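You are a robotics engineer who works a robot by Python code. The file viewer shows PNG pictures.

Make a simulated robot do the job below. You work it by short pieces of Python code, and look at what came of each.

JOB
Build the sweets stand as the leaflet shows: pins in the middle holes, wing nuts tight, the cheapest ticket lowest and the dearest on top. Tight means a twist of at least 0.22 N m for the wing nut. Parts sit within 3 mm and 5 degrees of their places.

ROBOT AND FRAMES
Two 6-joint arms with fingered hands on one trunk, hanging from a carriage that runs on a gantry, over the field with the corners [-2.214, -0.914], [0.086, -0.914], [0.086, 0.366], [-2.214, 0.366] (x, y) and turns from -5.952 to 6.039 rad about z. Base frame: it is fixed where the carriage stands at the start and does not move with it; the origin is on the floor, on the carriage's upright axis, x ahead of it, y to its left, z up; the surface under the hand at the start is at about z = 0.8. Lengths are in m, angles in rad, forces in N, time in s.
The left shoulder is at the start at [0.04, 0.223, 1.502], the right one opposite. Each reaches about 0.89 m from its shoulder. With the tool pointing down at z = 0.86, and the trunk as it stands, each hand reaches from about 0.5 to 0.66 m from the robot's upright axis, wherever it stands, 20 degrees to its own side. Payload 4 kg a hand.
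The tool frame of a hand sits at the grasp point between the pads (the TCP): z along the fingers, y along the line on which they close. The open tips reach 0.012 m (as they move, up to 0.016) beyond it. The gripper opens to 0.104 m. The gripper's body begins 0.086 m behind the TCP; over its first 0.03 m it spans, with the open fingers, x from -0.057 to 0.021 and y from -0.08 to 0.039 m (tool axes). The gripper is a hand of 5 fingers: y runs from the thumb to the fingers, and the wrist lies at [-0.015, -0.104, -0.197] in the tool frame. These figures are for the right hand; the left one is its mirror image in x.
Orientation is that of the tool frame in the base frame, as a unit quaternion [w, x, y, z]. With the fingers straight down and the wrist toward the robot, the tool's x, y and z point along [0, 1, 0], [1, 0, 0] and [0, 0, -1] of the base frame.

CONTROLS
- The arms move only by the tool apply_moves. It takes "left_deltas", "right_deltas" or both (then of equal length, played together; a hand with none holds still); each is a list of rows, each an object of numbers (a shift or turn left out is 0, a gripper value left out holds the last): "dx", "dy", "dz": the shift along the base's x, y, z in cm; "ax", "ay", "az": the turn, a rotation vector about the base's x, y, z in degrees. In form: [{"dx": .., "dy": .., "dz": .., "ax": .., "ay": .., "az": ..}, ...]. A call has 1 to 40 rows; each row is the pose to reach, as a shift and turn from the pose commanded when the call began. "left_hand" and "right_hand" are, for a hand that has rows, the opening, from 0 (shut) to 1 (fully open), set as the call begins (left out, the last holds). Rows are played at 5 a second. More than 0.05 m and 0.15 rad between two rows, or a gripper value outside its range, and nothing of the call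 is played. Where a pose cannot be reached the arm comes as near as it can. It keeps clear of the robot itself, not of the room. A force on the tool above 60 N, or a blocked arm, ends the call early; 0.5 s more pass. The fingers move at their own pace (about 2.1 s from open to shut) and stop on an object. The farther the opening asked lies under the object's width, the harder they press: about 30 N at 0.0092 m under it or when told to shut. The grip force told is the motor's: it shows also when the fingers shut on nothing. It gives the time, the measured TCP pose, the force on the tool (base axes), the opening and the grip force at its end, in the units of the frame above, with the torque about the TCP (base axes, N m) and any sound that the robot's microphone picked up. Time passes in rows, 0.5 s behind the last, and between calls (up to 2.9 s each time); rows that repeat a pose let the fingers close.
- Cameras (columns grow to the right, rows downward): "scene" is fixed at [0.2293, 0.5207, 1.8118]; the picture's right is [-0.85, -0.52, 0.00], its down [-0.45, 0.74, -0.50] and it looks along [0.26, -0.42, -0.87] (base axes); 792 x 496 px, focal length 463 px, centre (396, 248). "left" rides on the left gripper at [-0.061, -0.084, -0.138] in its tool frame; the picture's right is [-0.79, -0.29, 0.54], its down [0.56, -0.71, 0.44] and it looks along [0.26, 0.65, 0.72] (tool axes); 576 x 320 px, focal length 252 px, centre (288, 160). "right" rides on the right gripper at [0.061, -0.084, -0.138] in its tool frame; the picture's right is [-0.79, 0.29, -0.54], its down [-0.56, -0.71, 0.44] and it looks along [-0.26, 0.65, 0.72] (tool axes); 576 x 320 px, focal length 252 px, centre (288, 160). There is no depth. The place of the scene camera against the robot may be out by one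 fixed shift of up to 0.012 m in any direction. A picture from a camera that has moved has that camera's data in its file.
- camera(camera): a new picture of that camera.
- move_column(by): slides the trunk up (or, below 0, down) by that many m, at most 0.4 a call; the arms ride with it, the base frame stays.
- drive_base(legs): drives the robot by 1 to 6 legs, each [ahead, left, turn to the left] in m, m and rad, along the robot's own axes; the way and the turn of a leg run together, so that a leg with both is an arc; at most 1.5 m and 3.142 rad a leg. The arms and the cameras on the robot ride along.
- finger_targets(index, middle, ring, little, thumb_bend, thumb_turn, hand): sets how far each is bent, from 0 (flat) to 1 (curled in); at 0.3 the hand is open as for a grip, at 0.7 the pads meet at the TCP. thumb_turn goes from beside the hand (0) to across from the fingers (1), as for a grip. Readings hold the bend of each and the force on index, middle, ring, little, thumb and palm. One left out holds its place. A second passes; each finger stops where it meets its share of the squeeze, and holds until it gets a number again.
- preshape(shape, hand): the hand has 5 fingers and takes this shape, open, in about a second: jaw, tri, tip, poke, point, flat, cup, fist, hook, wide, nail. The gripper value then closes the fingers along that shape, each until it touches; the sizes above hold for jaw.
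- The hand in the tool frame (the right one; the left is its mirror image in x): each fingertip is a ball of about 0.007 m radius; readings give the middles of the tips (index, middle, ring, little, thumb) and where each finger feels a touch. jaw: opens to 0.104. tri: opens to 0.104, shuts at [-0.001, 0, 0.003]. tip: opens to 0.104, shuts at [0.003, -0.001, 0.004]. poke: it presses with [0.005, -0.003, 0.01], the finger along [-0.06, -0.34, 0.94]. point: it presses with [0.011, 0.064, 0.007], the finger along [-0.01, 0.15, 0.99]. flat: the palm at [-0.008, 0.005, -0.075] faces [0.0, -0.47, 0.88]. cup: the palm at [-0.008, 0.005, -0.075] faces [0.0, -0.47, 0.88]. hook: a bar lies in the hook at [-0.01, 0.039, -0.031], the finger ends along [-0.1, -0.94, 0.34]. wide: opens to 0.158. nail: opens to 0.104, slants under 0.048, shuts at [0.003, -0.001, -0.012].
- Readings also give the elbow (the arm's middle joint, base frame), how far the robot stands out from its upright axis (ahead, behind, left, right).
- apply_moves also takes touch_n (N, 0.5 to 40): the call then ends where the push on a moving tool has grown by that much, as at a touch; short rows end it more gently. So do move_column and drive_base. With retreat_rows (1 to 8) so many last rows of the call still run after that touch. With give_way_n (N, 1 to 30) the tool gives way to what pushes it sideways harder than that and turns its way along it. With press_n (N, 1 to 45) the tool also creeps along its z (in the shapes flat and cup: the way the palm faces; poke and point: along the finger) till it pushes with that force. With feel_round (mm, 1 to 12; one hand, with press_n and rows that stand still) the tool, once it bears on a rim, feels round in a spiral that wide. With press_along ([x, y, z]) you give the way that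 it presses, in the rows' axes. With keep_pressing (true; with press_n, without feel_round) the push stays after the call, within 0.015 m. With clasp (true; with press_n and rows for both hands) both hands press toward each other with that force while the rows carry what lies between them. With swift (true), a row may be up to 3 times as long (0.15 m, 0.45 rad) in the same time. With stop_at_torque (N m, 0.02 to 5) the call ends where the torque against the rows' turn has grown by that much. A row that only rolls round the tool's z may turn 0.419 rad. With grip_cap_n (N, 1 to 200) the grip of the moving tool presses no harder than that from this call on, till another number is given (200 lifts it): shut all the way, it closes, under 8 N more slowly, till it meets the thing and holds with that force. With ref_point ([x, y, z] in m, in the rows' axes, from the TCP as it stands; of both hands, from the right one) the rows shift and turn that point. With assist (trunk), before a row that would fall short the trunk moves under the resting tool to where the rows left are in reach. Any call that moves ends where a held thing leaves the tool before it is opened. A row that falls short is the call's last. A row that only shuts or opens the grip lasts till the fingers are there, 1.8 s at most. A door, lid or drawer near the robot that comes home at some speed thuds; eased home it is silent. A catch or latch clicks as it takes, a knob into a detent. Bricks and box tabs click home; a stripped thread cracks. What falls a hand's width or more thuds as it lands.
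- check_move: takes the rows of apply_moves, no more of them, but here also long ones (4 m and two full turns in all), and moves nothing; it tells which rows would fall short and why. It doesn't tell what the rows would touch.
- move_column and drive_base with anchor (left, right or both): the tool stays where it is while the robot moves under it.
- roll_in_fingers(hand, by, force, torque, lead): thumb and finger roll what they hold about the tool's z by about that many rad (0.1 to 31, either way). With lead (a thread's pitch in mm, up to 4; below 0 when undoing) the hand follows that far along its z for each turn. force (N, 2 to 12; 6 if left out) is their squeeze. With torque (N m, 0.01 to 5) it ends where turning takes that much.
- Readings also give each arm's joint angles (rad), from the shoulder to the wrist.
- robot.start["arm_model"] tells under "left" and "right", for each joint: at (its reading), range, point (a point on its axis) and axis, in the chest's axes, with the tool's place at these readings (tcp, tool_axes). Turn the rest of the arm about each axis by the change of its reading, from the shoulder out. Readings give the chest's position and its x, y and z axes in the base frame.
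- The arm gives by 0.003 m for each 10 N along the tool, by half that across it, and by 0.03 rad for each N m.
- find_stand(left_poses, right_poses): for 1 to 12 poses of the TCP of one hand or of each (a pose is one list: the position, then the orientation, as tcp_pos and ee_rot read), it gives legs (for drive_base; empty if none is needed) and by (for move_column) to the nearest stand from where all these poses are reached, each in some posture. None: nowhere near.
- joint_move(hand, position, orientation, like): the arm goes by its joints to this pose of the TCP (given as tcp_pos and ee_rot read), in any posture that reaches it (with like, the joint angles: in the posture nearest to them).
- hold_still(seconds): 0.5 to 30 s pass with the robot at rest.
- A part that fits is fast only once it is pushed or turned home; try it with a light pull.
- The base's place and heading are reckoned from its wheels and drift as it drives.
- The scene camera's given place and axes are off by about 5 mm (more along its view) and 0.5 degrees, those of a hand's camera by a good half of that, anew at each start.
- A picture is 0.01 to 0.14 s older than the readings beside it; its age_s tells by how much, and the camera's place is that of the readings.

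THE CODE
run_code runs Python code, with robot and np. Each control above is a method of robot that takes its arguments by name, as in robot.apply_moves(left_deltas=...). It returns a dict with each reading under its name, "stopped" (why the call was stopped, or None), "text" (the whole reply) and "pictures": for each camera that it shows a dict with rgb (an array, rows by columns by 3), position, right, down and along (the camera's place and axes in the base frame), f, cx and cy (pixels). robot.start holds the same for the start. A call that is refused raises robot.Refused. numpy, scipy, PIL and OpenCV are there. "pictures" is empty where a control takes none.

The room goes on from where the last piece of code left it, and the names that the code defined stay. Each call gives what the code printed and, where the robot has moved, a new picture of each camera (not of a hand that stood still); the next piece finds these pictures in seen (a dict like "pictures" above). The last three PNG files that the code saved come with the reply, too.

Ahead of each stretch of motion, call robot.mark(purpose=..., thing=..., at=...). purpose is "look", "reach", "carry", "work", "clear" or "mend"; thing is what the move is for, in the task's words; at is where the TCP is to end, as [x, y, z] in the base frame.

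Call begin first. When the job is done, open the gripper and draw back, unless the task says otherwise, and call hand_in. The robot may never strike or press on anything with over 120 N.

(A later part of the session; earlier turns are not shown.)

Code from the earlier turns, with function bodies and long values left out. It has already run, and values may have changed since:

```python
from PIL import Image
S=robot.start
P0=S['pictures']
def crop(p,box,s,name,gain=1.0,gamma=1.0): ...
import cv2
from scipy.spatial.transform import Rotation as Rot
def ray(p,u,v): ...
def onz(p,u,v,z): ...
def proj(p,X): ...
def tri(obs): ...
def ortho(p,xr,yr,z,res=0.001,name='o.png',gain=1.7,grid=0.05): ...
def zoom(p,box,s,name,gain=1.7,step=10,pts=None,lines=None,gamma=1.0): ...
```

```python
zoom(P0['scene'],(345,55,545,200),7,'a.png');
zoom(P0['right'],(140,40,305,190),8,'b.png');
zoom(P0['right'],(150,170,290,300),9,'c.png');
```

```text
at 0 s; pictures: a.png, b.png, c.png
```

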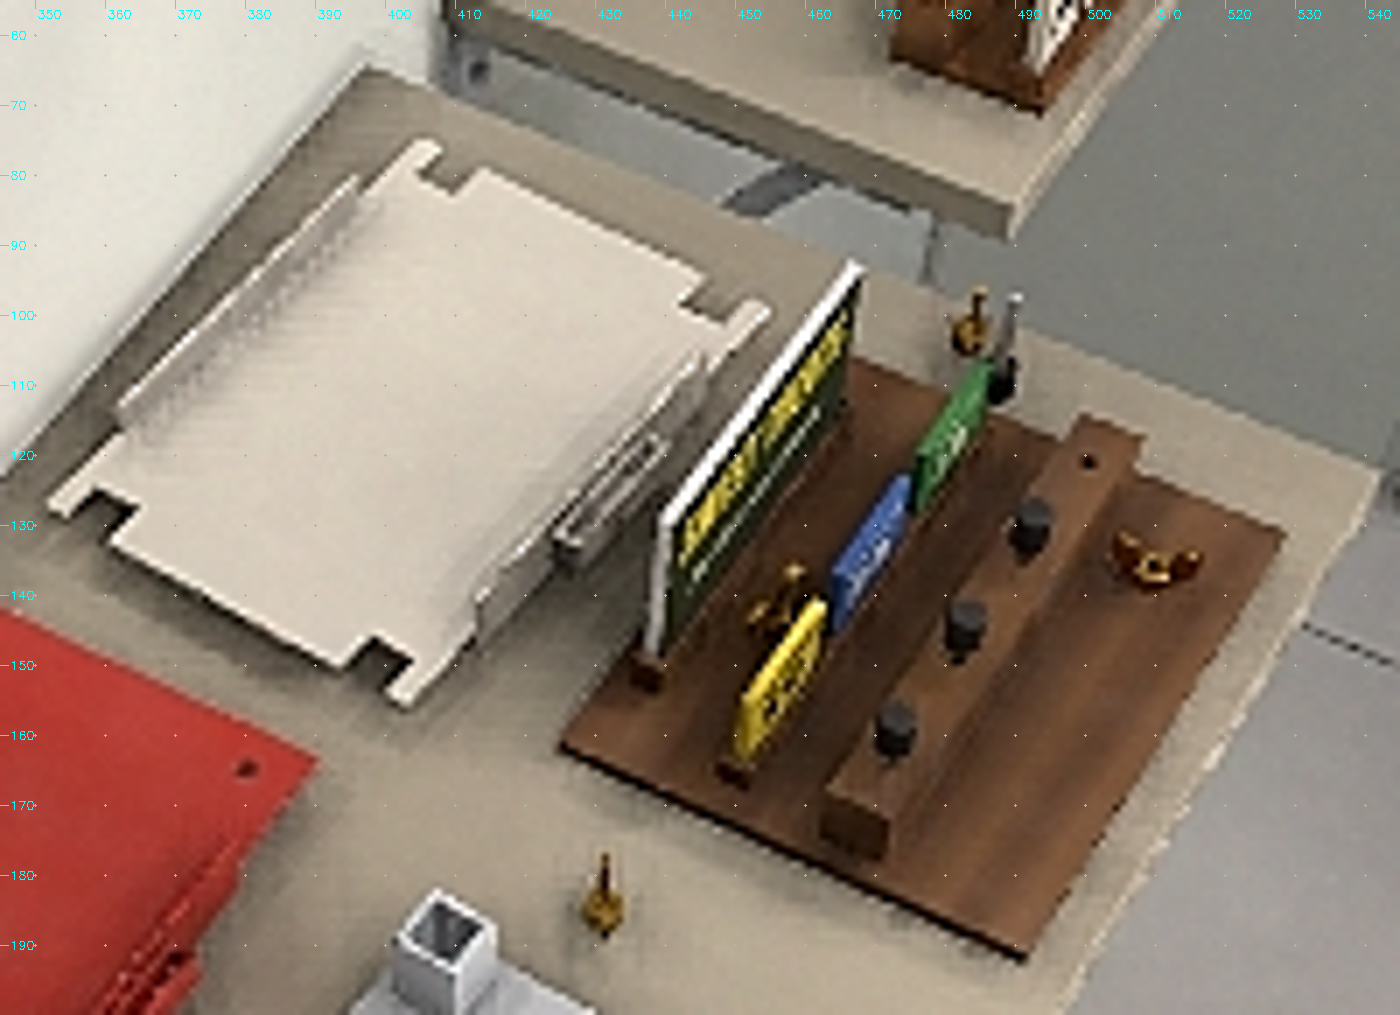

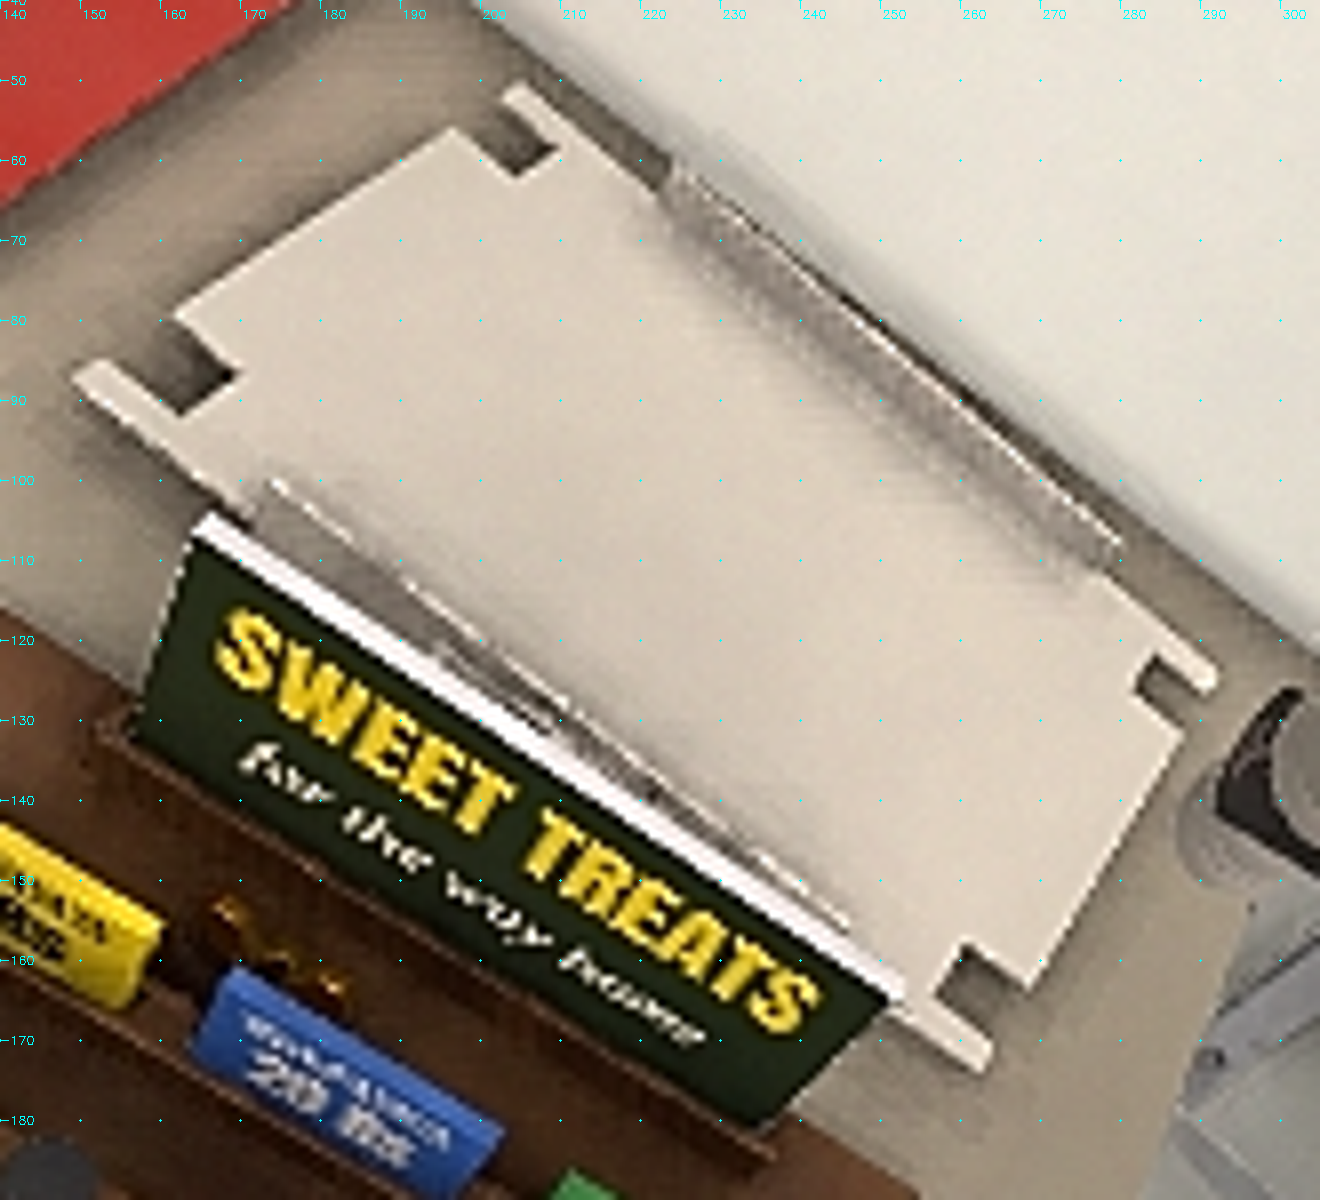

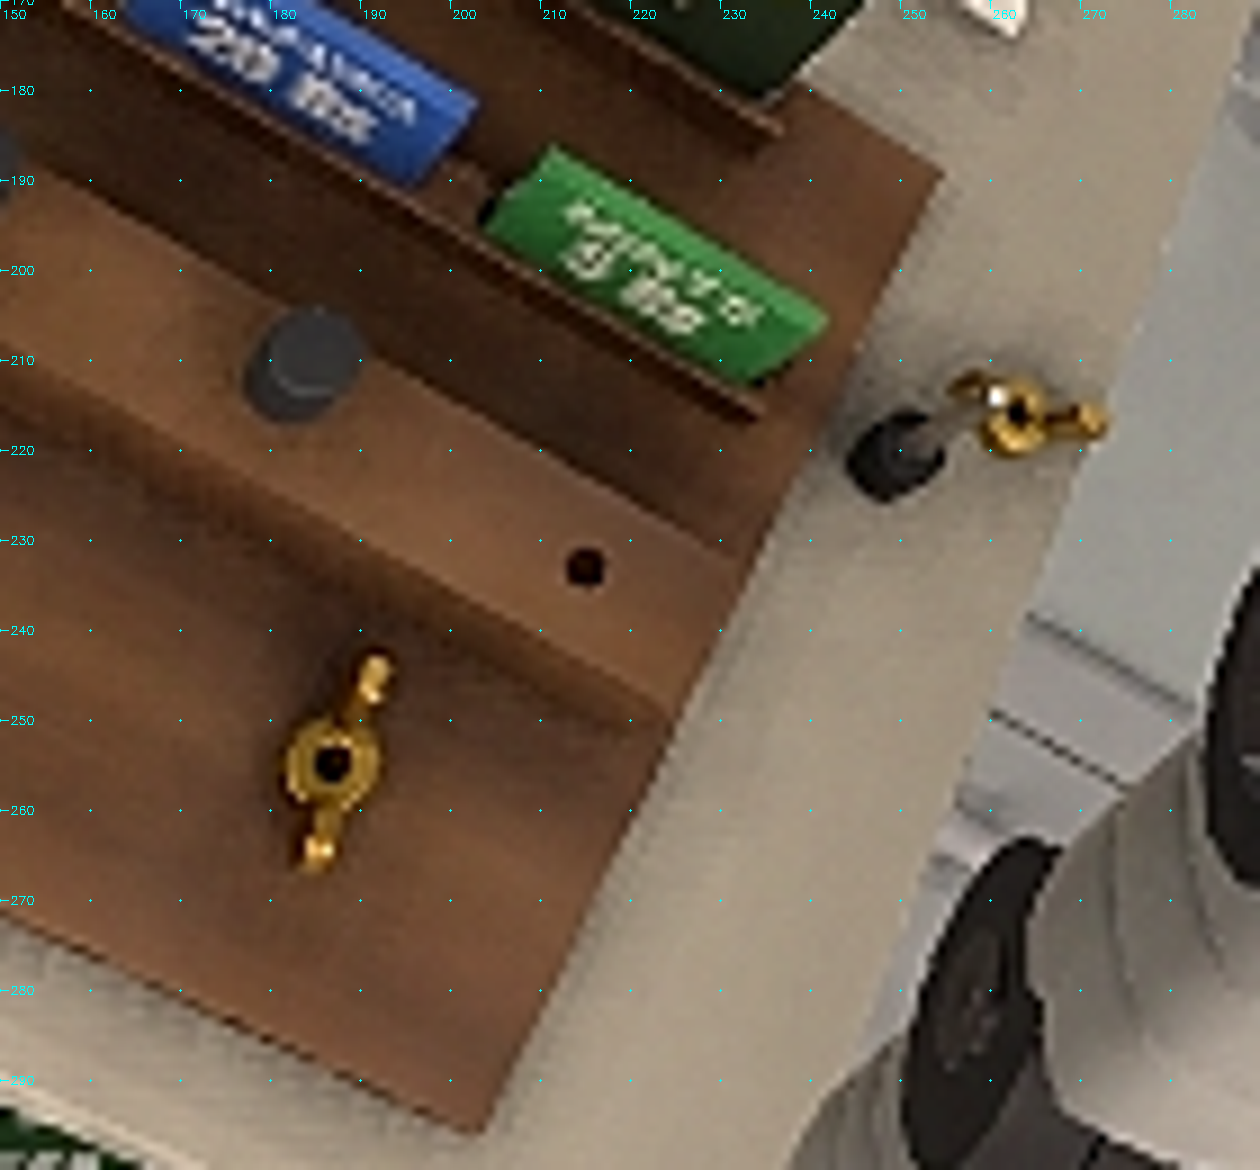

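```python
from scipy.optimize import least_squares
sc,rc,lc=P0['scene'],P0['right'],P0['left']
Z=lambda x0,y0,s:(lambda a,b:(x0+a/s,y0+b/s))
sa=Z(330,170,8);sb=Z(275,125,9);sd=Z(345,55,7);ra=Z(0,0,7);rb=Z(140,40,8);rd=Z(150,170,9);r4=Z(0,0,4);s5=Z(200,290,5);l3=Z(130,0,3);s4=Z(80,150,4)
C={
'sock++':[(sc,*sa(573,147)),(rc,*ra(352,338))],
'sock+-':[(sc,*sa(620,95)),(rc,*ra(480,428))],
'sock--':[(sc,*sa(688,135)),(rc,*ra(360,480))],
'sock-+':[(sc,*sa(642,182)),(rc,*ra(222,385))],
'sockfoot-+':[(sc,*sa(640,252)),(rc,*ra(243,510))],
'redhole_BR':[(sc,*sb(568,179)),(rc,*ra(1223,206))],
'redhole_FR':[(sc,*sb(948,358)),(rc,*ra(925,398))],
'redhole_FL':[(sc,*sb(472,959)),(lc,*l3(1327,135))],
'redc_BR':[(sc,*sb(548,112)),(rc,*ra(1312,222))],
'redc_FR':[(sc,*sb(1043,347)),(rc,*ra(940,488))],
'redlip_top':[(sc,*sb(930,450)),(rc,*ra(735,295))],
'redlip_bot':[(sc,*sb(935,510)),(rc,*ra(718,372))],
'rackhole':[(sc,*sd(1089,461)),(rc,*rd(586,567))],
'nutA':[(sc,*sd(1154,566)),(rc,*rd(333,764))],
'nutB':[(sc,*sa(810,115)),(rc,*ra(535,778))],
'nutC':[(sc,*sd(968,328)),(rc,*rd(1018,413))],
'pintip':[(sc,*sd(1017,298)),(rc,*rd(997,397))],
'pin3top':[(sc,*sd(1033,512)),(rc,*rd(320,348))],
'pin2top':[(sc,*sd(967,613)),(rc,*r4(584,750))],
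'pin1top':[(sc,*sd(897,717)),(rc,*r4(415,655))],
'trayNR':[(sc,*sd(1287,533)),(rc,*rd(485,1135))],
'trayNL':[(sc,*sd(1027,955)),(rc,*r4(110,850))],
'trayFL':[(sc,*sd(560,742)),(rc,*ra(965,803))],
'sh_FLin1':[(sc,*sd(380,635)),(rc,*rb(240,373))],
'sh_FLin2':[(sc,*sd(414,657)),(rc,*rb(180,417))],
'sh_BLin1':[(sc,*sd(104,488)),(rc,*rb(558,148))],
'sh_BLin2':[(sc,*sd(138,508)),(rc,*rb(517,178))],
'sh_BRin2':[(sc,*sd(450,196)),(rc,*rb(1133,690))],
'sh_FRin1':[(sc,*sd(678,300)),(rc,*rb(966,942))],
'sh_lipBL':[(sc,*sd(117,405)),(rc,*rb(675,170))],
'sh_lipBR':[(sc,*sd(357,178)),(rc,*rb(1120,543))],
'sh_lipFL':[(sc,*sd(478,600)),(rc,*rb(272,480))],
'signTL':[(sc,*sd(668,520)),(rc,*rb(200,520))],
'signTR':[(sc,*sd(856,263)),(rc,*rb(898,992))],
'yelTL':[(sc,*sd(742,698)),(rc,*r4(490,535))],
'yelTR':[(sc,*sd(820,602)),(rc,*r4(640,622))],
'grnTR':[(sc,*sd(988,362)),(rc,*rd(826,322))],
'p2h1':[(sc,*s5(469,400)),(lc,*l3(807,828))],
'p2h2':[(sc,*s5(422,472)),(lc,*l3(731,870))],
'p2h3':[(sc,*s5(373,547)),(lc,*l3(657,909))],
'leafBR':[(sc,*s4(998,428)),(lc,*l3(1281,288))],
}
def adj(p,d):
    R=Rot.from_rotvec(d[3:]).as_matrix();q=dict(p)
    q['position']=np.array(p['position'])+d[:3]
    for k in('right','down','along'):q[k]=R@np.array(p[k])
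    return q
names=list(C)
X0=np.array([tri(C[n])[0] for n in names])
cams=[sc,rc,lc]
sig=np.array([[.008]*3+[.006]*3,[.002]*3+[.004]*3,[.002]*3+[.004]*3])
def res(x):
    d=x[:18].reshape(3,6);X=x[18:].reshape(-1,3);cs={id(c):adj(c,d[i]) for i,c in enumerate(cams)}
    r=[(d/sig).ravel()]
    for n,Xi in zip(names,X):
        for p,u,v in C[n]: r.append((proj(cs[id(p)],Xi)-[u,v])/0.4)
    return np.concatenate(r)
sol=least_squares(res,np.r_[np.zeros(18),X0.ravel()],loss='soft_l1')
d=sol.x[:18].reshape(3,6);X=sol.x[18:].reshape(-1,3);print(d)
rr=sol.fun[18:].reshape(-1,4)*0.4
for n,a,b,r in zip(names,X0,X,rr):print(n.ljust(12),a,b,np.round(r,1))
scA,rcA,lcA=[adj(c,d[i]) for i,c in enumerate(cams)]
```

```text
[[ 0.006  -0.0011 -0.0025  0.0073 -0.0062 -0.0043]
 [-0.0002 -0.0002  0.0002 -0.0012  0.0014 -0.0003]
 [-0.0001  0.0002 -0.0001 -0.0004 -0.0001  0.0033]]
sock++       [ 0.5979 -0.1059  0.8511] [ 0.6049 -0.1015  0.844 ] [ 0.1  0.1  0.  -0.1]
sock+-       [ 0.5967 -0.1329  0.85  ] [ 0.6041 -0.1288  0.8425] [-0.2 -0.2 -0.1  0.1]
sock--       [ 0.5702 -0.1307  0.8497] [ 0.5774 -0.1265  0.8421] [-0.2 -0.3 -0.1  0.1]
sock-+       [ 0.5712 -0.1044  0.8525] [ 0.5776 -0.0998  0.8453] [ 0.3  0.3  0.1 -0.1]
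sockfoot-+   [ 0.5701 -0.1033  0.8159] [ 0.5764 -0.0987  0.808 ] [ 0.4  0.4  0.2 -0.2]
redhole_BR   [ 0.8387 -0.1612  0.8224] [ 0.8482 -0.1586  0.8152] [ 0.   0.1  0.1 -0.1]
redhole_FR   [ 0.6991 -0.1621  0.8239] [ 0.7077 -0.1589  0.8158] [-0.  -0.1 -0.   0. ]
redhole_FL   [0.7065 0.083  0.8075] [0.705  0.0932 0.8195] [ 0.2  0.1 -0.1 -0.1]
redc_BR      [ 0.8595 -0.1803  0.8229] [ 0.8692 -0.178   0.8156] [ 0.1  0.2  0.1 -0.1]
redc_FR      [ 0.6775 -0.1818  0.8225] [ 0.6861 -0.1788  0.814 ] [-0.1 -0.2 -0.1  0.1]
redlip_top   [ 0.6811 -0.1233  0.8339] [ 0.6895 -0.1197  0.8268] [-0.2 -0.4 -0.2  0.2]
redlip_bot   [ 0.6789 -0.1215  0.8079] [ 0.6872 -0.1177  0.8001] [-0.1 -0.1 -0.   0. ]
rackhole     [ 0.4798 -0.4494  0.8567] [ 0.4881 -0.4541  0.838 ] [ 0.  0.  0. -0.]
nutA         [ 0.4396 -0.4325  0.8348] [ 0.4466 -0.436   0.8167] [-0. -0. -0.  0.]
nutB         [ 0.5505 -0.1808  0.8173] [ 0.5577 -0.1772  0.8081] [-0.1 -0.1 -0.   0. ]
nutC         [ 0.5615 -0.5189  0.8301] [ 0.5727 -0.5275  0.8087] [ 0.1  0.2  0.1 -0.1]
pintip       [ 0.5376 -0.4981  0.8748] [ 0.5484 -0.5059  0.8548] [-0.1 -0.1 -0.1  0.1]
pin3top      [ 0.4817 -0.3928  0.8769] [ 0.4894 -0.3945  0.8615] [-0. -0. -0.  0.]
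pin2top      [ 0.4812 -0.3348  0.8742] [ 0.488  -0.3341  0.8612] [ 0.2  0.2  0.1 -0.1]
pin1top      [ 0.4816 -0.2766  0.8719] [ 0.4878 -0.2743  0.8608] [ 0.2  0.2  0.1 -0.1]
trayNR       [ 0.4031 -0.4838  0.8277] [ 0.4093 -0.4901  0.8069] [-0.1 -0.1 -0.   0.1]
trayNL       [ 0.4031 -0.2431  0.8177] [ 0.4084 -0.24    0.8069] [-0.1 -0.  -0.   0. ]
trayFL       [ 0.6039 -0.2419  0.818 ] [ 0.6123 -0.2395  0.8076] [-0.1 -0.1 -0.1  0.1]
sh_FLin1     [ 0.6888 -0.2451  0.8277] [ 0.6982 -0.2432  0.8184] [-0.2 -0.4 -0.2  0.2]
sh_FLin2     [ 0.6709 -0.2431  0.8255] [ 0.6797 -0.2408  0.8156] [ 0.2  0.3  0.1 -0.1]
sh_BLin1     [ 0.8276 -0.2552  0.8259] [ 0.8378 -0.2539  0.8175] [-0.1 -0.4 -0.2  0.1]
sh_BLin2     [ 0.8095 -0.2535  0.8246] [ 0.8195 -0.2521  0.8159] [ 0.  0.  0. -0.]
sh_BRin2     [ 0.7917 -0.4763  0.8269] [ 0.8039 -0.4799  0.8139] [-0.  -0.1 -0.1  0. ]
sh_FRin1     [ 0.6718 -0.4651  0.8328] [ 0.6833 -0.4692  0.8164] [ 0.2  0.7  0.3 -0.2]
sh_lipBL     [ 0.8388 -0.2848  0.8389] [ 0.8491 -0.2838  0.83  ] [ 0.1  0.4  0.3 -0.1]
sh_lipBR     [ 0.8226 -0.4487  0.8431] [ 0.8344 -0.4512  0.8318] [-0.  -0.1 -0.1  0.1]
sh_lipFL     [ 0.6584 -0.2707  0.8404] [ 0.6675 -0.269   0.8302] [-0.  -0.1 -0.   0. ]
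signTL       [ 0.587  -0.2858  0.9094] [ 0.5951 -0.2839  0.8996] [ 0.  0.  0. -0.]
signTR       [ 0.5862 -0.4398  0.913 ] [ 0.5962 -0.4432  0.8981] [ 0.2  0.4  0.2 -0.1]
yelTL        [ 0.5374 -0.262   0.8624] [ 0.5439 -0.2593  0.8515] [ 0.5  0.6  0.2 -0.2]
yelTR        [ 0.5357 -0.3196  0.8648] [ 0.5441 -0.3188  0.8528] [-0.4 -0.5 -0.2  0.2]
grnTR        [ 0.5339 -0.4641  0.8705] [ 0.5442 -0.4696  0.8524] [-0.2 -0.3 -0.1  0.1]
p2h1         [0.5633 0.4111 0.8078] [0.5671 0.4137 0.8137] [ 0.1  0.  -0.1 -0. ]
p2h2         [0.5603 0.4461 0.813 ] [0.5651 0.4487 0.8159] [ 0.  0. -0. -0.]
p2h3         [0.5582 0.4813 0.8161] [0.5636 0.484  0.8175] [-0.3 -0.1  0.1  0.1]
leafBR       [0.6696 0.1305 0.7834] [0.6638 0.146  0.809 ] [-0.1 -0.   0.   0. ]
at 0 s; pictures: none, as the robot has not moved
```

```python
ortho(scA,(0.38,0.70),(0.2,0.62),0.818,0.0004,'a.png',grid=0.02);
ortho(lcA,(0.46,0.70),(0.2,0.62),0.818,0.0004,'b.png',grid=0.02);
ortho(scA,(0.38,0.70),(-0.2,0.22),0.843,0.0004,'c.png',gain=1.4,grid=0.02);
for n,pp in dict(FR=[(620,95),(688,135),(642,182),(573,147)],NR=[(987,305),(1058,340),(1012,398),(938,358)],FL=[(150,650),(222,697),(163,757),(88,712)],NL=[(530,895),(608,942),(553,1007),(474,958)]).items():
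    Q=np.array([onz(scA,*sa(*q),0.8435) for q in pp]);print(n,Q.mean(0),Q[:,:2].tolist())
for q in [(1080,397),(557,1090),(63,772)]:print(onz(scA,*sa(*q),0.808))
```

```text
FR [ 0.591  -0.1142  0.8435] [[0.6030878133605635, -0.12790426409956168], [0.5759862149350444, -0.12524169647501415], [0.579290753675556, -0.10144909054925533], [0.6054582026643389, -0.10204514925251296]]
NR [ 0.451  -0.1027  0.8435] [[0.4621082927965863, -0.11592974567758996], [0.4369245578908972, -0.11558950163671089], [0.43925184206487977, -0.08905732993281357], [0.46590159618436006, -0.09040970059378373]]
FL [0.6067 0.1367 0.8435] [[0.6183691080322815, 0.1224438824969506], [0.5910872400723799, 0.12468181948450946], [0.5948844912709241, 0.15031525592695033], [0.6223323978129249, 0.14929501816608953]]
NL [0.4675 0.1463 0.8435] [[0.479246507951286, 0.13306849860049108], [0.45247599513960934, 0.13426755527043926], [0.4555507731511831, 0.15961995348525332], [0.48266516999936965, 0.15822676970551047]]
[ 0.4282 -0.123   0.808 ]
[0.4492 0.1682 0.808 ]
[0.6313 0.1567 0.808 ]
at 0 s; pictures: a.png, b.png, c.png
```

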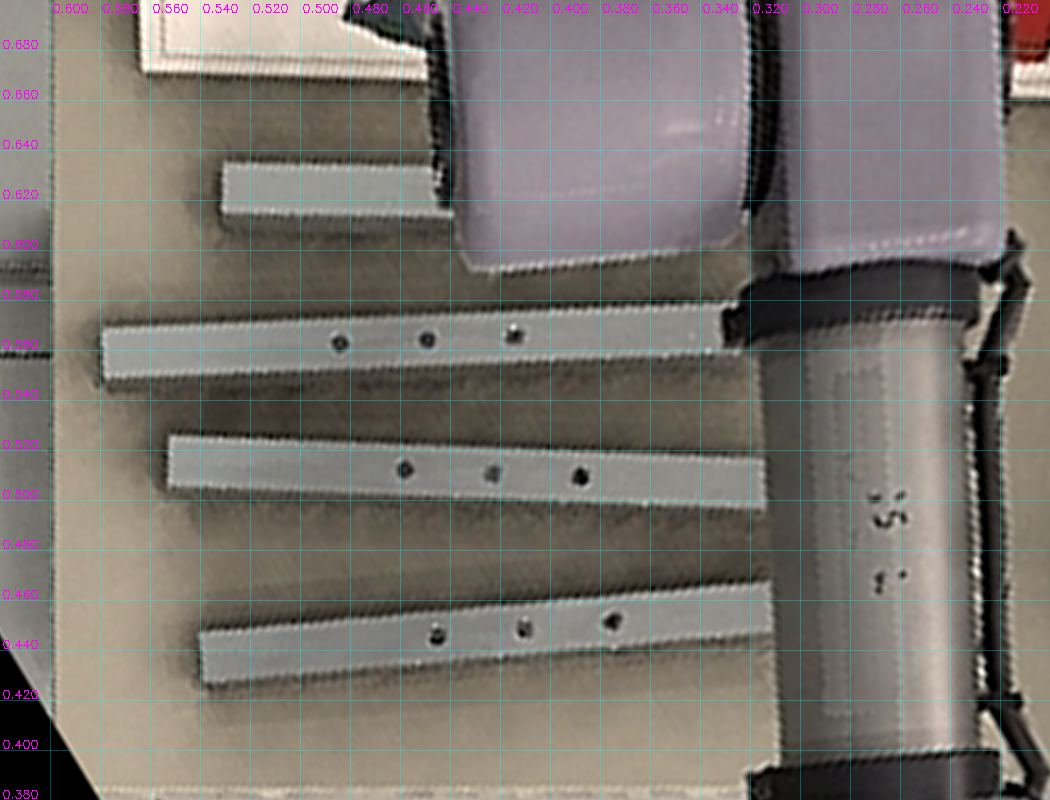

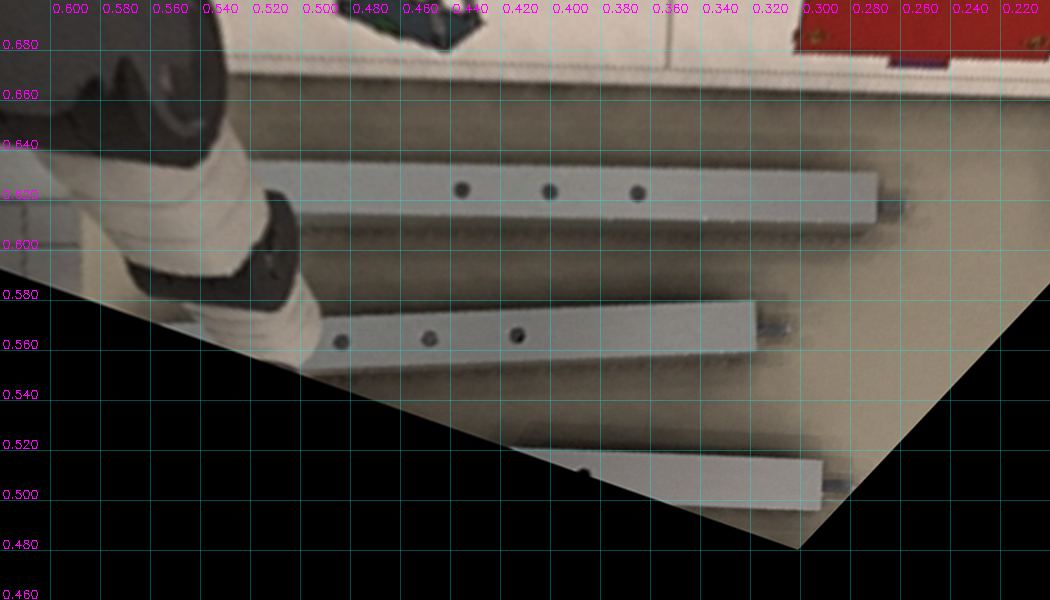

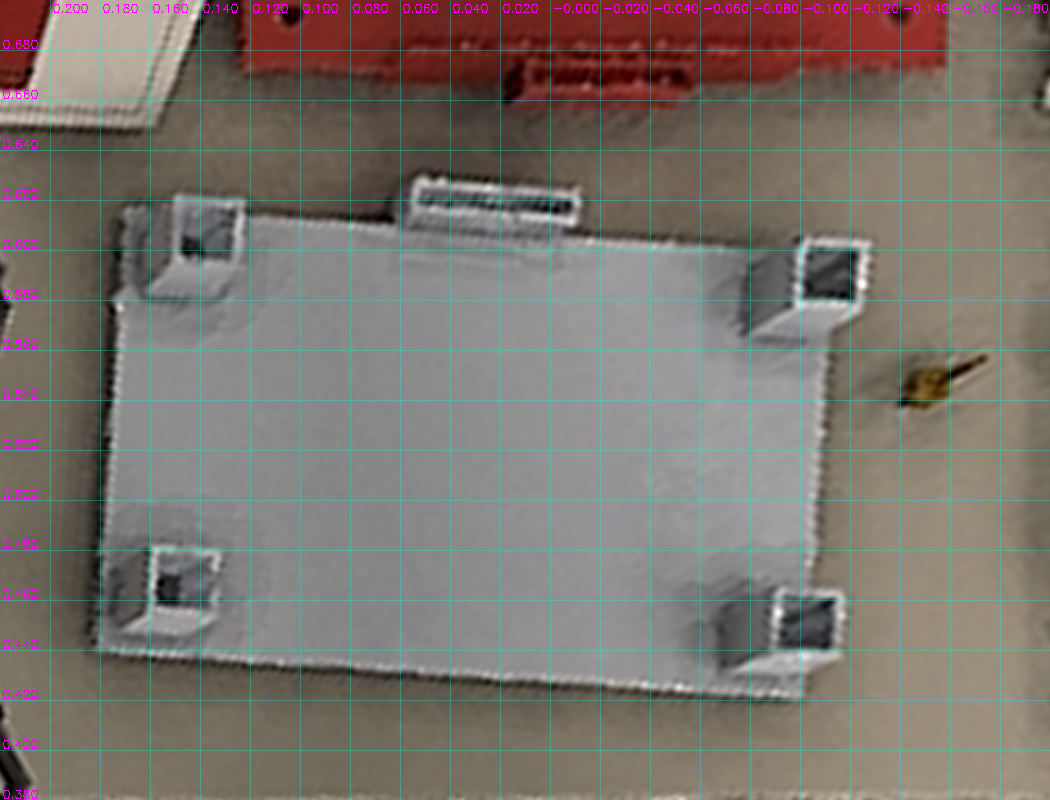

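```python
AM=S['arm_model']
def Rz(a):return Rot.from_euler('z',a,degrees=True).as_matrix()
def Ry(a):return Rot.from_euler('y',a,degrees=True).as_matrix()
def Rx(a):return Rot.from_euler('x',a,degrees=True).as_matrix()
RD=np.array([[0,1,0],[1,0,0],[0,0,-1.]])
def q2R(q):return Rot.from_quat([q[1],q[2],q[3],q[0]]).as_matrix()
def R2q(R):
    q=Rot.from_matrix(R).as_quat();return [float(q[3]),float(q[0]),float(q[1]),float(q[2])]
def rod(a,t):
    K=np.array([[0,-a[2],a[1]],[a[2],0,-a[0]],[-a[1],a[0],0]]);return np.eye(3)+np.sin(t)*K+(1-np.cos(t))*K@K
class Arm:
    def __init__(s,h):
        m=AM[h];s.h=h;s.at=np.array(m['at']);s.rng=np.array(m['range']);s.pt=np.array(m['point']);ax=np.array(m['axis']);n=np.linalg.norm(ax,axis=1);n[n==0]=1;s.ax=ax/n[:,None]
        s.tcp=np.array(m['tcp']);U,_,V=np.linalg.svd(np.array(m['tool_axes']).T);s.R0=U@V;s.idx=[0,1,3,4,5,6]
    def fk(s,q,full=False):
        R=np.eye(3);t=np.zeros(3);P=[];A=[]
        for i in range(7):
            P.append(R@s.pt[i]+t);A.append(R@s.ax[i])
            if i==2:continue
            Ri=rod(s.ax[i],q[i]-s.at[i]);t=R@(s.pt[i]-Ri@s.pt[i])+t;R=R@Ri
        if full:return R@s.tcp+t,R@s.R0,np.array(P),np.array(A)
        return R@s.tcp+t,R@s.R0
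    def ik(s,p,R,q0,it=60,lim=True):
        q=np.array(q0,float)
        for k in range(it):
            pp,RR,P,A=s.fk(q,True);e=np.r_[p-pp,0.3*Rot.from_matrix(R@RR.T).as_rotvec()]
            if np.linalg.norm(e)<1e-4:break
            J=np.array([np.r_[np.cross(A[i],pp-P[i]),0.3*A[i]] for i in s.idx]).T
            dq=J.T@np.linalg.solve(J@J.T+1e-4*np.eye(6),e);m=np.abs(dq).max()
            if m>0.4:dq*=0.4/m
            q[s.idx]+=dq
            if lim:q=np.clip(q,s.rng[:,0],s.rng[:,1])
        return q,np.linalg.norm(e)
    def margin(s,q):return np.minimum(q-s.rng[:,0],s.rng[:,1]-q)[s.idx].min()
ARM={h:Arm(h) for h in('left','right')}
def toch(st,p,R):
    Rc=Rz(np.degrees(st[3]));return Rc.T@(np.array(p)-np.array(st[:3])),Rc.T@R
def ikw(h,st,p,R,q0,**k):return ARM[h].ik(*toch(st,p,R),q0,**k)
def allik(h,st,p,R,n=30):
    a=ARM[h];out=[];rs=np.random.RandomState(0)
    for i in range(n):
        q,e=ikw(h,st,p,R,rs.uniform(a.rng[:,0],a.rng[:,1]))
        if e<1e-3 and not any(np.abs(q-o).max()<0.05 for o in out):out.append(q)
    return out
def links(h,st,q):
    p,R,P,A=ARM[h].fk(q,True);Rc=Rz(np.degrees(st[3]));W=lambda x:Rc@x+np.array(st[:3])
    w1=P[4]+A[4]*((P[5]-P[4])@A[4])
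    return dict(sh=W(P[1]),el=W(P[3]),fa=W(P[4]),w1=W(w1),w2=W(P[5]),fl=W(P[6]),tcp=W(p),R=Rc@R)
st0=[0,0,1.502,0]
Q0={h:np.array(S[h+'_joint angles']) for h in ARM}
for h in ARM:print(links(h,st0,Q0[h]))
def trace(h,st,poses,q0,lim=False,pr=True):
    q=np.array(q0);out=[]
    for p,R in poses:
        q,e=ikw(h,st,p,R,q,lim=lim);out.append(q.copy())
        if pr:print(np.round(p,3),np.round(q,2),'e%.3f'%e,'m%.2f'%ARM[h].margin(q))
    return out
c0=np.array([0.529,0.0165]);c1=np.array([0.487,0.04])
def basepath(off,yaw_h,total,n=10):
    out=[]
    for s in np.linspace(0,1,n):
        c=c0+(c1-c0)*min(1,s*5);a=-3.9+total*s
        out.append((np.r_[c,0]+Rz(a)@np.array(off),Rz(a+yaw_h)@RD))
    return out
for h,tot in(('left',183.9),('left',-176.1),('right',183.9),('right',-176.1)):
    print(h,tot);trace(h,st0,basepath([0.097,0,0.82],0,tot,7),Q0[h])
```

```text
{'sh': array([0.04 , 0.223, 1.502]), 'el': array([0.1844, 0.3419, 1.2116]), 'fa': array([0.2851, 0.3603, 1.197 ]), 'w1': array([0.4924, 0.3778, 1.2261]), 'w2': array([0.4876, 0.4401, 1.2227]), 'fl': array([0.5207, 0.4402, 1.1788]), 'tcp': array([0.5921, 0.4256, 1.0255]), 'R': array([[-0.0012,  1.    ,  0.0003],
       [ 1.    ,  0.0012,  0.0018],
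       [ 0.0018,  0.0003, -1.    ]])}
{'sh': array([ 0.04 , -0.223,  1.502]), 'el': array([ 0.0086, -0.4934,  1.2894]), 'fa': array([ 0.1093, -0.4771,  1.2729]), 'w1': array([ 0.3037, -0.3981,  1.2801]), 'w2': array([ 0.3259, -0.4542,  1.2967]), 'fl': array([ 0.359 , -0.4541,  1.2528]), 'tcp': array([ 0.4304, -0.4389,  1.0995]), 'R': array([[-0.0005,  1.    , -0.0001],
       [ 1.    ,  0.0005,  0.0013],
       [ 0.0013, -0.0001, -1.    ]])}
left 183.9
[0.626 0.01  0.82 ] [ 0.63 -0.29  0.    0.06 -1.31 -0.21  1.25] e0.060 m0.03
[0.581 0.08  0.82 ] [ 0.73 -0.25  0.   -0.21 -1.6  -0.48  2.05] e0.031 m-0.24
[0.539 0.122 0.82 ] [ 0.7  -0.29  0.   -0.14 -1.32 -0.82  2.24] e0.023 m-0.18
[0.49  0.137 0.82 ] [ 0.71 -0.32  0.   -0.14 -1.03 -1.1   2.52] e0.028 m-0.18
[0.44  0.125 0.82 ] [ 0.74 -0.35  0.   -0.14 -0.71 -1.28  2.85] e0.035 m-0.18
[0.404 0.089 0.82 ] [ 0.78 -0.37  0.   -0.14 -0.36 -1.36  3.21] e0.039 m-0.21
[0.39 0.04 0.82] [ 0.82 -0.37  0.   -0.14 -0.04 -1.32  3.57] e0.040 m-0.56
left -176.1
[0.626 0.01  0.82 ] [ 0.63 -0.29  0.    0.06 -1.31 -0.21  1.25] e0.060 m0.03
[ 0.575 -0.017  0.82 ] [ 0.69 -0.21  0.   -0.05 -2.07  0.12  1.62] e0.031 m-0.08
[ 0.532 -0.046  0.82 ] [ 0.68 -0.18  0.   -0.   -2.36  0.44  1.49] e0.049 m-0.04
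[ 0.484 -0.057  0.82 ] [ 0.7  -0.18  0.   -0.   -2.47  0.75  1.17] e0.050 m-0.04
[ 0.437 -0.043  0.82 ] [ 0.72 -0.18  0.   -0.   -2.66  1.03  0.88] e0.047 m-0.04
[ 0.402 -0.008  0.82 ] [ 0.74 -0.18  0.   -0.   -2.9   1.26  0.56] e0.043 m-0.04
[0.39 0.04 0.82] [ 0.76 -0.19  0.   -0.   -3.17  1.39  0.22] e0.037 m-0.31
right 183.9
[0.626 0.01  0.82 ] [ 0.63 -0.32  0.    0.04 -1.42 -0.29  1.49] e0.070 m0.00
[0.581 0.08  0.82 ] [ 0.68 -0.34  0.   -0.08 -1.62 -0.05  1.27] e0.051 m-0.11
[0.539 0.122 0.82 ] [ 0.49 -0.26  0.    0.46 -2.87  0.55  2.07] e0.074 m-0.01
[0.49  0.137 0.82 ] [ 0.7  -0.27  0.    0.01 -2.63  0.63  1.43] e0.086 m-0.03
[0.44  0.125 0.82 ] [ 0.71 -0.27  0.    0.01 -2.74  0.95  1.07] e0.079 m-0.03
[0.404 0.089 0.82 ] [ 0.73 -0.28  0.    0.01 -2.93  1.22  0.72] e0.073 m-0.07
[0.39 0.04 0.82] [ 0.75 -0.29  0.    0.01 -3.19  1.4   0.36] e0.068 m-0.32
right -176.1
[0.626 0.01  0.82 ] [ 0.63 -0.32  0.    0.04 -1.42 -0.29  1.49] e0.070 m0.00
[ 0.575 -0.017  0.82 ] [ 0.81 -0.34  0.   -0.36 -1.59 -0.61  2.23] e0.049 m-0.40
[ 0.532 -0.046  0.82 ] [ 0.81 -0.39  0.   -0.36 -1.3  -0.92  2.46] e0.048 m-0.40
[ 0.484 -0.057  0.82 ] [ 0.82 -0.43  0.   -0.36 -0.99 -1.1   2.73] e0.051 m-0.40
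[ 0.437 -0.043  0.82 ] [ 0.79 -0.45  0.   -0.24 -0.65 -1.33  3.02] e0.070 m-0.28
[ 0.402 -0.008  0.82 ] [ 0.83 -0.46  0.   -0.24 -0.33 -1.34  3.37] e0.070 m-0.36
[0.39 0.04 0.82] [ 0.83 -0.46  0.   -0.17 -0.05 -1.3   3.71] e0.074 m-0.71
at 0 s; pictures: none, as the robot has not moved
```

```python
def slerp(R0,R1,s):return Rot.from_rotvec(s*Rot.from_matrix(R1@R0.T).as_rotvec()).as_matrix()@R0
def seg(a,b,n):return [(np.array(a[0])+(np.array(b[0])-np.array(a[0]))*s,slerp(a[1],b[1],s)) for s in np.linspace(0,1,n+1)[1:]]
RL=Rx(-90)@RD;RR=Rx(90)@RD
print(RL,RR)
for st in ([0.08,0.0,1.35,0],[0.08,-0.05,1.35,0],[0.08,0.05,1.30,0]):
    print('stand',st)
    q,e=ikw('left',st,[0.5,0.3,0.9],RD,Q0['left'])
    trace('left',st,seg(([0.5,0.3,0.9],RD),([0.626,0.01,0.82],RD),3)+basepath([0.097,0,0.82],0,183.9,7),q)
    print(' cw')
    trace('left',st,seg(([0.5,0.3,0.9],RD),([0.626,0.01,0.82],RD),3)+basepath([0.097,0,0.82],0,-176.1,7),q)
    print(' post')
    A=([0.62,0.38,0.81],RD);B=([0.557,-0.085,1.02],RL);Cc=([0.417,-0.085,0.96],RL);D=([0.417,0.165,0.96],RL)
    trace('left',st,[A]+seg(A,B,4)+seg(B,Cc,2)+seg(Cc,D,2),q)
```

```text
[[ 0.  1.  0.]
 [ 0.  0. -1.]
 [-1.  0. -0.]] [[ 0.  1.  0.]
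 [ 0.  0.  1.]
 [ 1.  0. -0.]]
stand [0.08, 0.0, 1.35, 0]
[0.542 0.203 0.873] [-0.04 -0.25  0.    1.9  -0.21 -1.21 -0.09] e0.000 m0.15
[0.584 0.107 0.847] [ 0.06 -0.46  0.    1.6  -0.46 -1.01 -0.01] e0.000 m-0.06
[0.626 0.01  0.82 ] [ 0.22 -0.55  0.    1.17 -0.71 -0.82  0.28] e0.000 m-0.15
[0.626 0.01  0.82 ] [ 0.22 -0.54  0.    1.19 -0.64 -0.83  0.17] e0.000 m-0.14
[0.581 0.08  0.82 ] [ 0.07 -0.55  0.    1.32 -0.99 -0.92  0.77] e0.000 m-0.14
[0.539 0.122 0.82 ] [ 0.04 -0.54  0.    1.33 -1.18 -1.17  1.31] e0.000 m-0.14
[0.49  0.137 0.82 ] [ 0.05 -0.55  0.    1.31 -1.21 -1.49  1.76] e0.000 m-0.15
[0.44  0.125 0.82 ] [ 0.07 -0.57  0.    1.29 -1.09 -1.8   2.21] e0.000 m-0.17
[0.404 0.089 0.82 ] [ 0.1  -0.6   0.    1.28 -0.85 -2.03  2.73] e0.000 m-0.20
[0.39 0.04 0.82] [ 0.13 -0.61  0.    1.31 -0.5  -2.13  3.31] e0.000 m-0.31
 cw
[0.542 0.203 0.873] [-0.04 -0.25  0.    1.9  -0.21 -1.21 -0.09] e0.000 m0.15
[0.584 0.107 0.847] [ 0.06 -0.46  0.    1.6  -0.46 -1.01 -0.01] e0.000 m-0.06
[0.626 0.01  0.82 ] [ 0.22 -0.55  0.    1.17 -0.71 -0.82  0.28] e0.000 m-0.15
[0.626 0.01  0.82 ] [ 0.22 -0.54  0.    1.19 -0.64 -0.83  0.17] e0.000 m-0.14
[ 0.575 -0.017  0.82 ] [ 0.12 -0.57  0.    1.42 -0.22 -1.   -0.6 ] e0.000 m-0.17
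[ 0.532 -0.046  0.82 ] [ 0.12 -0.58  0.    1.46 -0.   -1.28 -1.11] e0.000 m-0.17
[ 0.484 -0.057  0.82 ] [ 0.14 -0.58  0.    1.45  0.07 -1.58 -1.52] e0.000 m-0.18
[ 0.437 -0.043  0.82 ] [ 0.15 -0.59  0.    1.41  0.01 -1.86 -1.94] e0.000 m-0.19
[ 0.402 -0.008  0.82 ] [ 0.14 -0.61  0.    1.37 -0.19 -2.06 -2.41] e0.000 m-0.21
[0.39 0.04 0.82] [ 0.13 -0.61  0.    1.31 -0.5  -2.13 -2.97] e0.000 m-0.21
 post
[0.62 0.38 0.81] [ 0.18  0.26  0.    1.42  0.29 -0.96 -0.05] e0.000 m0.66
[0.604 0.264 0.862] [ 0.11  0.21  0.    1.69  0.54 -1.13  0.12] e0.000 m0.61
[0.588 0.148 0.915] [ 0.05  0.09  0.    1.84  0.73 -1.16  0.27] e0.000 m0.49
[0.573 0.031 0.968] [ 0.   -0.14  0.    1.9   0.87 -1.12  0.32] e0.000 m0.26
[ 0.557 -0.085  1.02 ] [-0.05 -0.42  0.    1.84  1.03 -1.05  0.22] e0.000 m-0.02
[ 0.487 -0.085  0.99 ] [-0.26 -0.45  0.    1.94  1.1  -1.08  0.08] e0.000 m-0.05
[ 0.417 -0.085  0.96 ] [-0.45 -0.45  0.    1.98  1.2  -1.1  -0.08] e0.000 m-0.05
[0.417 0.04  0.96 ] [-0.44  0.05  0.    2.05  1.59 -0.9   0.05] e0.000 m0.46
[0.417 0.165 0.96 ] [-0.44  0.58  0.    1.92  2.26 -0.75 -0.22] e0.000 m0.60
stand [0.08, -0.05, 1.35, 0]
[0.542 0.203 0.873] [-0.04 -0.07  0.    1.93 -0.05 -1.24 -0.02] e0.000 m0.34
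[0.584 0.107 0.847] [ 0.07 -0.33  0.    1.66 -0.32 -1.07 -0.03] e0.000 m0.07
[0.626 0.01  0.82 ] [ 0.2  -0.47  0.    1.28 -0.56 -0.87  0.17] e0.000 m-0.07
[0.626 0.01  0.82 ] [ 0.2  -0.46  0.    1.3  -0.49 -0.89  0.07] e0.000 m-0.06
[0.581 0.08  0.82 ] [ 0.07 -0.45  0.    1.42 -0.84 -0.96  0.67] e0.000 m-0.05
[0.539 0.122 0.82 ] [ 0.03 -0.45  0.    1.42 -1.05 -1.19  1.22] e0.000 m-0.05
[0.49  0.137 0.82 ] [ 0.04 -0.46  0.    1.4  -1.11 -1.5   1.68] e0.000 m-0.06
[0.44  0.125 0.82 ] [ 0.06 -0.48  0.    1.38 -1.02 -1.82  2.12] e0.000 m-0.08
[0.404 0.089 0.82 ] [ 0.09 -0.5   0.    1.38 -0.8  -2.06  2.64] e0.000 m-0.10
[0.39 0.04 0.82] [ 0.11 -0.52  0.    1.41 -0.46 -2.18  3.24] e0.000 m-0.24
 cw
[0.542 0.203 0.873] [-0.04 -0.07  0.    1.93 -0.05 -1.24 -0.02] e0.000 m0.34
[0.584 0.107 0.847] [ 0.07 -0.33  0.    1.66 -0.32 -1.07 -0.03] e0.000 m0.07
[0.626 0.01  0.82 ] [ 0.2  -0.47  0.    1.28 -0.56 -0.87  0.17] e0.000 m-0.07
[0.626 0.01  0.82 ] [ 0.2  -0.46  0.    1.3  -0.49 -0.89  0.07] e0.000 m-0.06
[ 0.575 -0.017  0.82 ] [ 0.11 -0.47  0.    1.51 -0.1  -1.09 -0.63] e0.000 m-0.07
[ 0.532 -0.046  0.82 ] [ 0.11 -0.47  0.    1.56  0.1  -1.37 -1.12] e0.000 m-0.07
[ 0.484 -0.057  0.82 ] [ 0.12 -0.48  0.    1.54  0.17 -1.66 -1.53] e0.000 m-0.08
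[ 0.437 -0.043  0.82 ] [ 0.13 -0.49  0.    1.51  0.1  -1.94 -1.95] e0.000 m-0.09
[ 0.402 -0.008  0.82 ] [ 0.13 -0.51  0.    1.46 -0.12 -2.14 -2.46] e0.000 m-0.13
[0.39 0.04 0.82] [ 0.11 -0.52  0.    1.41 -0.46 -2.18 -3.04] e0.000 m-0.18
 post
[0.62 0.38 0.81] [ 0.2   0.37  0.    1.35  0.42 -0.92 -0.1 ] e0.000 m0.77
[0.604 0.264 0.862] [ 0.11  0.35  0.    1.64  0.69 -1.08  0.1 ] e0.000 m0.75
[0.588 0.148 0.915] [ 0.05  0.25  0.    1.82  0.89 -1.1   0.28] e0.000 m0.66
[0.573 0.031 0.968] [-0.    0.04  0.    1.91  1.03 -1.07  0.36] e0.000 m0.44
[ 0.557 -0.085  1.02 ] [-0.05 -0.26  0.    1.89  1.15 -1.03  0.29] e0.000 m0.14
[ 0.487 -0.085  0.99 ] [-0.26 -0.27  0.    1.98  1.22 -1.04  0.17] e0.000 m0.13
[ 0.417 -0.085  0.96 ] [-0.44 -0.26  0.    2.03  1.33 -1.04  0.  ] e0.000 m0.14
[0.417 0.04  0.96 ] [-0.44  0.28  0.    2.03  1.82 -0.8  -0.  ] e0.000 m0.49
[0.417 0.165 0.96 ] [-0.44  0.73  0.    1.8   2.51 -0.8  -0.37] e0.000 m0.35
stand [0.08, 0.05, 1.3, 0]
[0.542 0.203 0.873] [ 0.   -0.48  0.    1.97 -0.39 -1.29 -0.19] e0.000 m-0.08
[0.584 0.107 0.847] [ 0.08 -0.65  0.    1.64 -0.62 -1.06 -0.05] e0.000 m-0.25
[0.626 0.01  0.82 ] [ 0.24 -0.68  0.    1.19 -0.85 -0.89  0.31] e0.000 m-0.28
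[0.626 0.01  0.82 ] [ 0.24 -0.68  0.    1.21 -0.78 -0.89  0.2 ] e0.000 m-0.28
[0.581 0.08  0.82 ] [ 0.08 -0.7   0.    1.36 -1.13 -0.98  0.75] e0.000 m-0.30
[0.539 0.122 0.82 ] [ 0.04 -0.7   0.    1.37 -1.33 -1.22  1.28] e0.000 m-0.30
[0.49  0.137 0.82 ] [ 0.05 -0.71  0.    1.35 -1.36 -1.54  1.74] e0.000 m-0.31
[0.44  0.125 0.82 ] [ 0.07 -0.73  0.    1.32 -1.24 -1.85  2.2 ] e0.000 m-0.33
[0.404 0.089 0.82 ] [ 0.1  -0.75  0.    1.31 -0.99 -2.08  2.73] e0.000 m-0.35
[0.39 0.04 0.82] [ 0.14 -0.76  0.    1.33 -0.64 -2.17  3.34] e0.000 m-0.36
 cw
[0.542 0.203 0.873] [ 0.   -0.48  0.    1.97 -0.39 -1.29 -0.19] e0.000 m-0.08
[0.584 0.107 0.847] [ 0.08 -0.65  0.    1.64 -0.62 -1.06 -0.05] e0.000 m-0.25
[0.626 0.01  0.82 ] [ 0.24 -0.68  0.    1.19 -0.85 -0.89  0.31] e0.000 m-0.28
[0.626 0.01  0.82 ] [ 0.24 -0.68  0.    1.21 -0.78 -0.89  0.2 ] e0.000 m-0.28
[ 0.575 -0.017  0.82 ] [ 0.13 -0.73  0.    1.43 -0.39 -1.04 -0.58] e0.000 m-0.33
[ 0.532 -0.046  0.82 ] [ 0.13 -0.74  0.    1.48 -0.17 -1.31 -1.09] e0.000 m-0.34
[ 0.484 -0.057  0.82 ] [ 0.15 -0.74  0.    1.46 -0.09 -1.61 -1.5 ] e0.000 m-0.34
[ 0.437 -0.043  0.82 ] [ 0.16 -0.75  0.    1.43 -0.14 -1.88 -1.9 ] e0.000 m-0.35
[ 0.402 -0.008  0.82 ] [ 0.16 -0.76  0.    1.38 -0.32 -2.09 -2.38] e0.000 m-0.36
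[0.39 0.04 0.82] [ 0.14 -0.76  0.    1.33 -0.64 -2.17 -2.94] e0.000 m-0.36
 post
[0.62 0.38 0.81] [ 0.17  0.17  0.    1.62  0.16 -1.14  0.01] e0.000 m0.57
[0.604 0.264 0.862] [ 0.13  0.07  0.    1.84  0.39 -1.3   0.17] e0.000 m0.47
[0.588 0.148 0.915] [ 0.09 -0.1   0.    1.96  0.54 -1.32  0.31] e0.000 m0.30
[0.573 0.031 0.968] [ 0.03 -0.36  0.    1.99  0.65 -1.25  0.34] e0.000 m0.04
[ 0.557 -0.085  1.02 ] [-0.05 -0.66  0.    1.89  0.8  -1.13  0.22] e0.000 m-0.26
[ 0.487 -0.085  0.99 ] [-0.28 -0.74  0.    2.    0.85 -1.21  0.05] e0.000 m-0.34
[ 0.417 -0.085  0.96 ] [-0.51 -0.77  0.    2.07  0.95 -1.27 -0.13] e0.000 m-0.37
[0.417 0.04  0.96 ] [-0.47 -0.23  0.    2.21  1.27 -1.07  0.18] e0.000 m0.17
[0.417 0.165 0.96 ] [-0.48  0.46  0.    2.18  1.88 -0.67  0.12] e0.000 m0.33
at 0 s; pictures: none, as the robot has not moved
```

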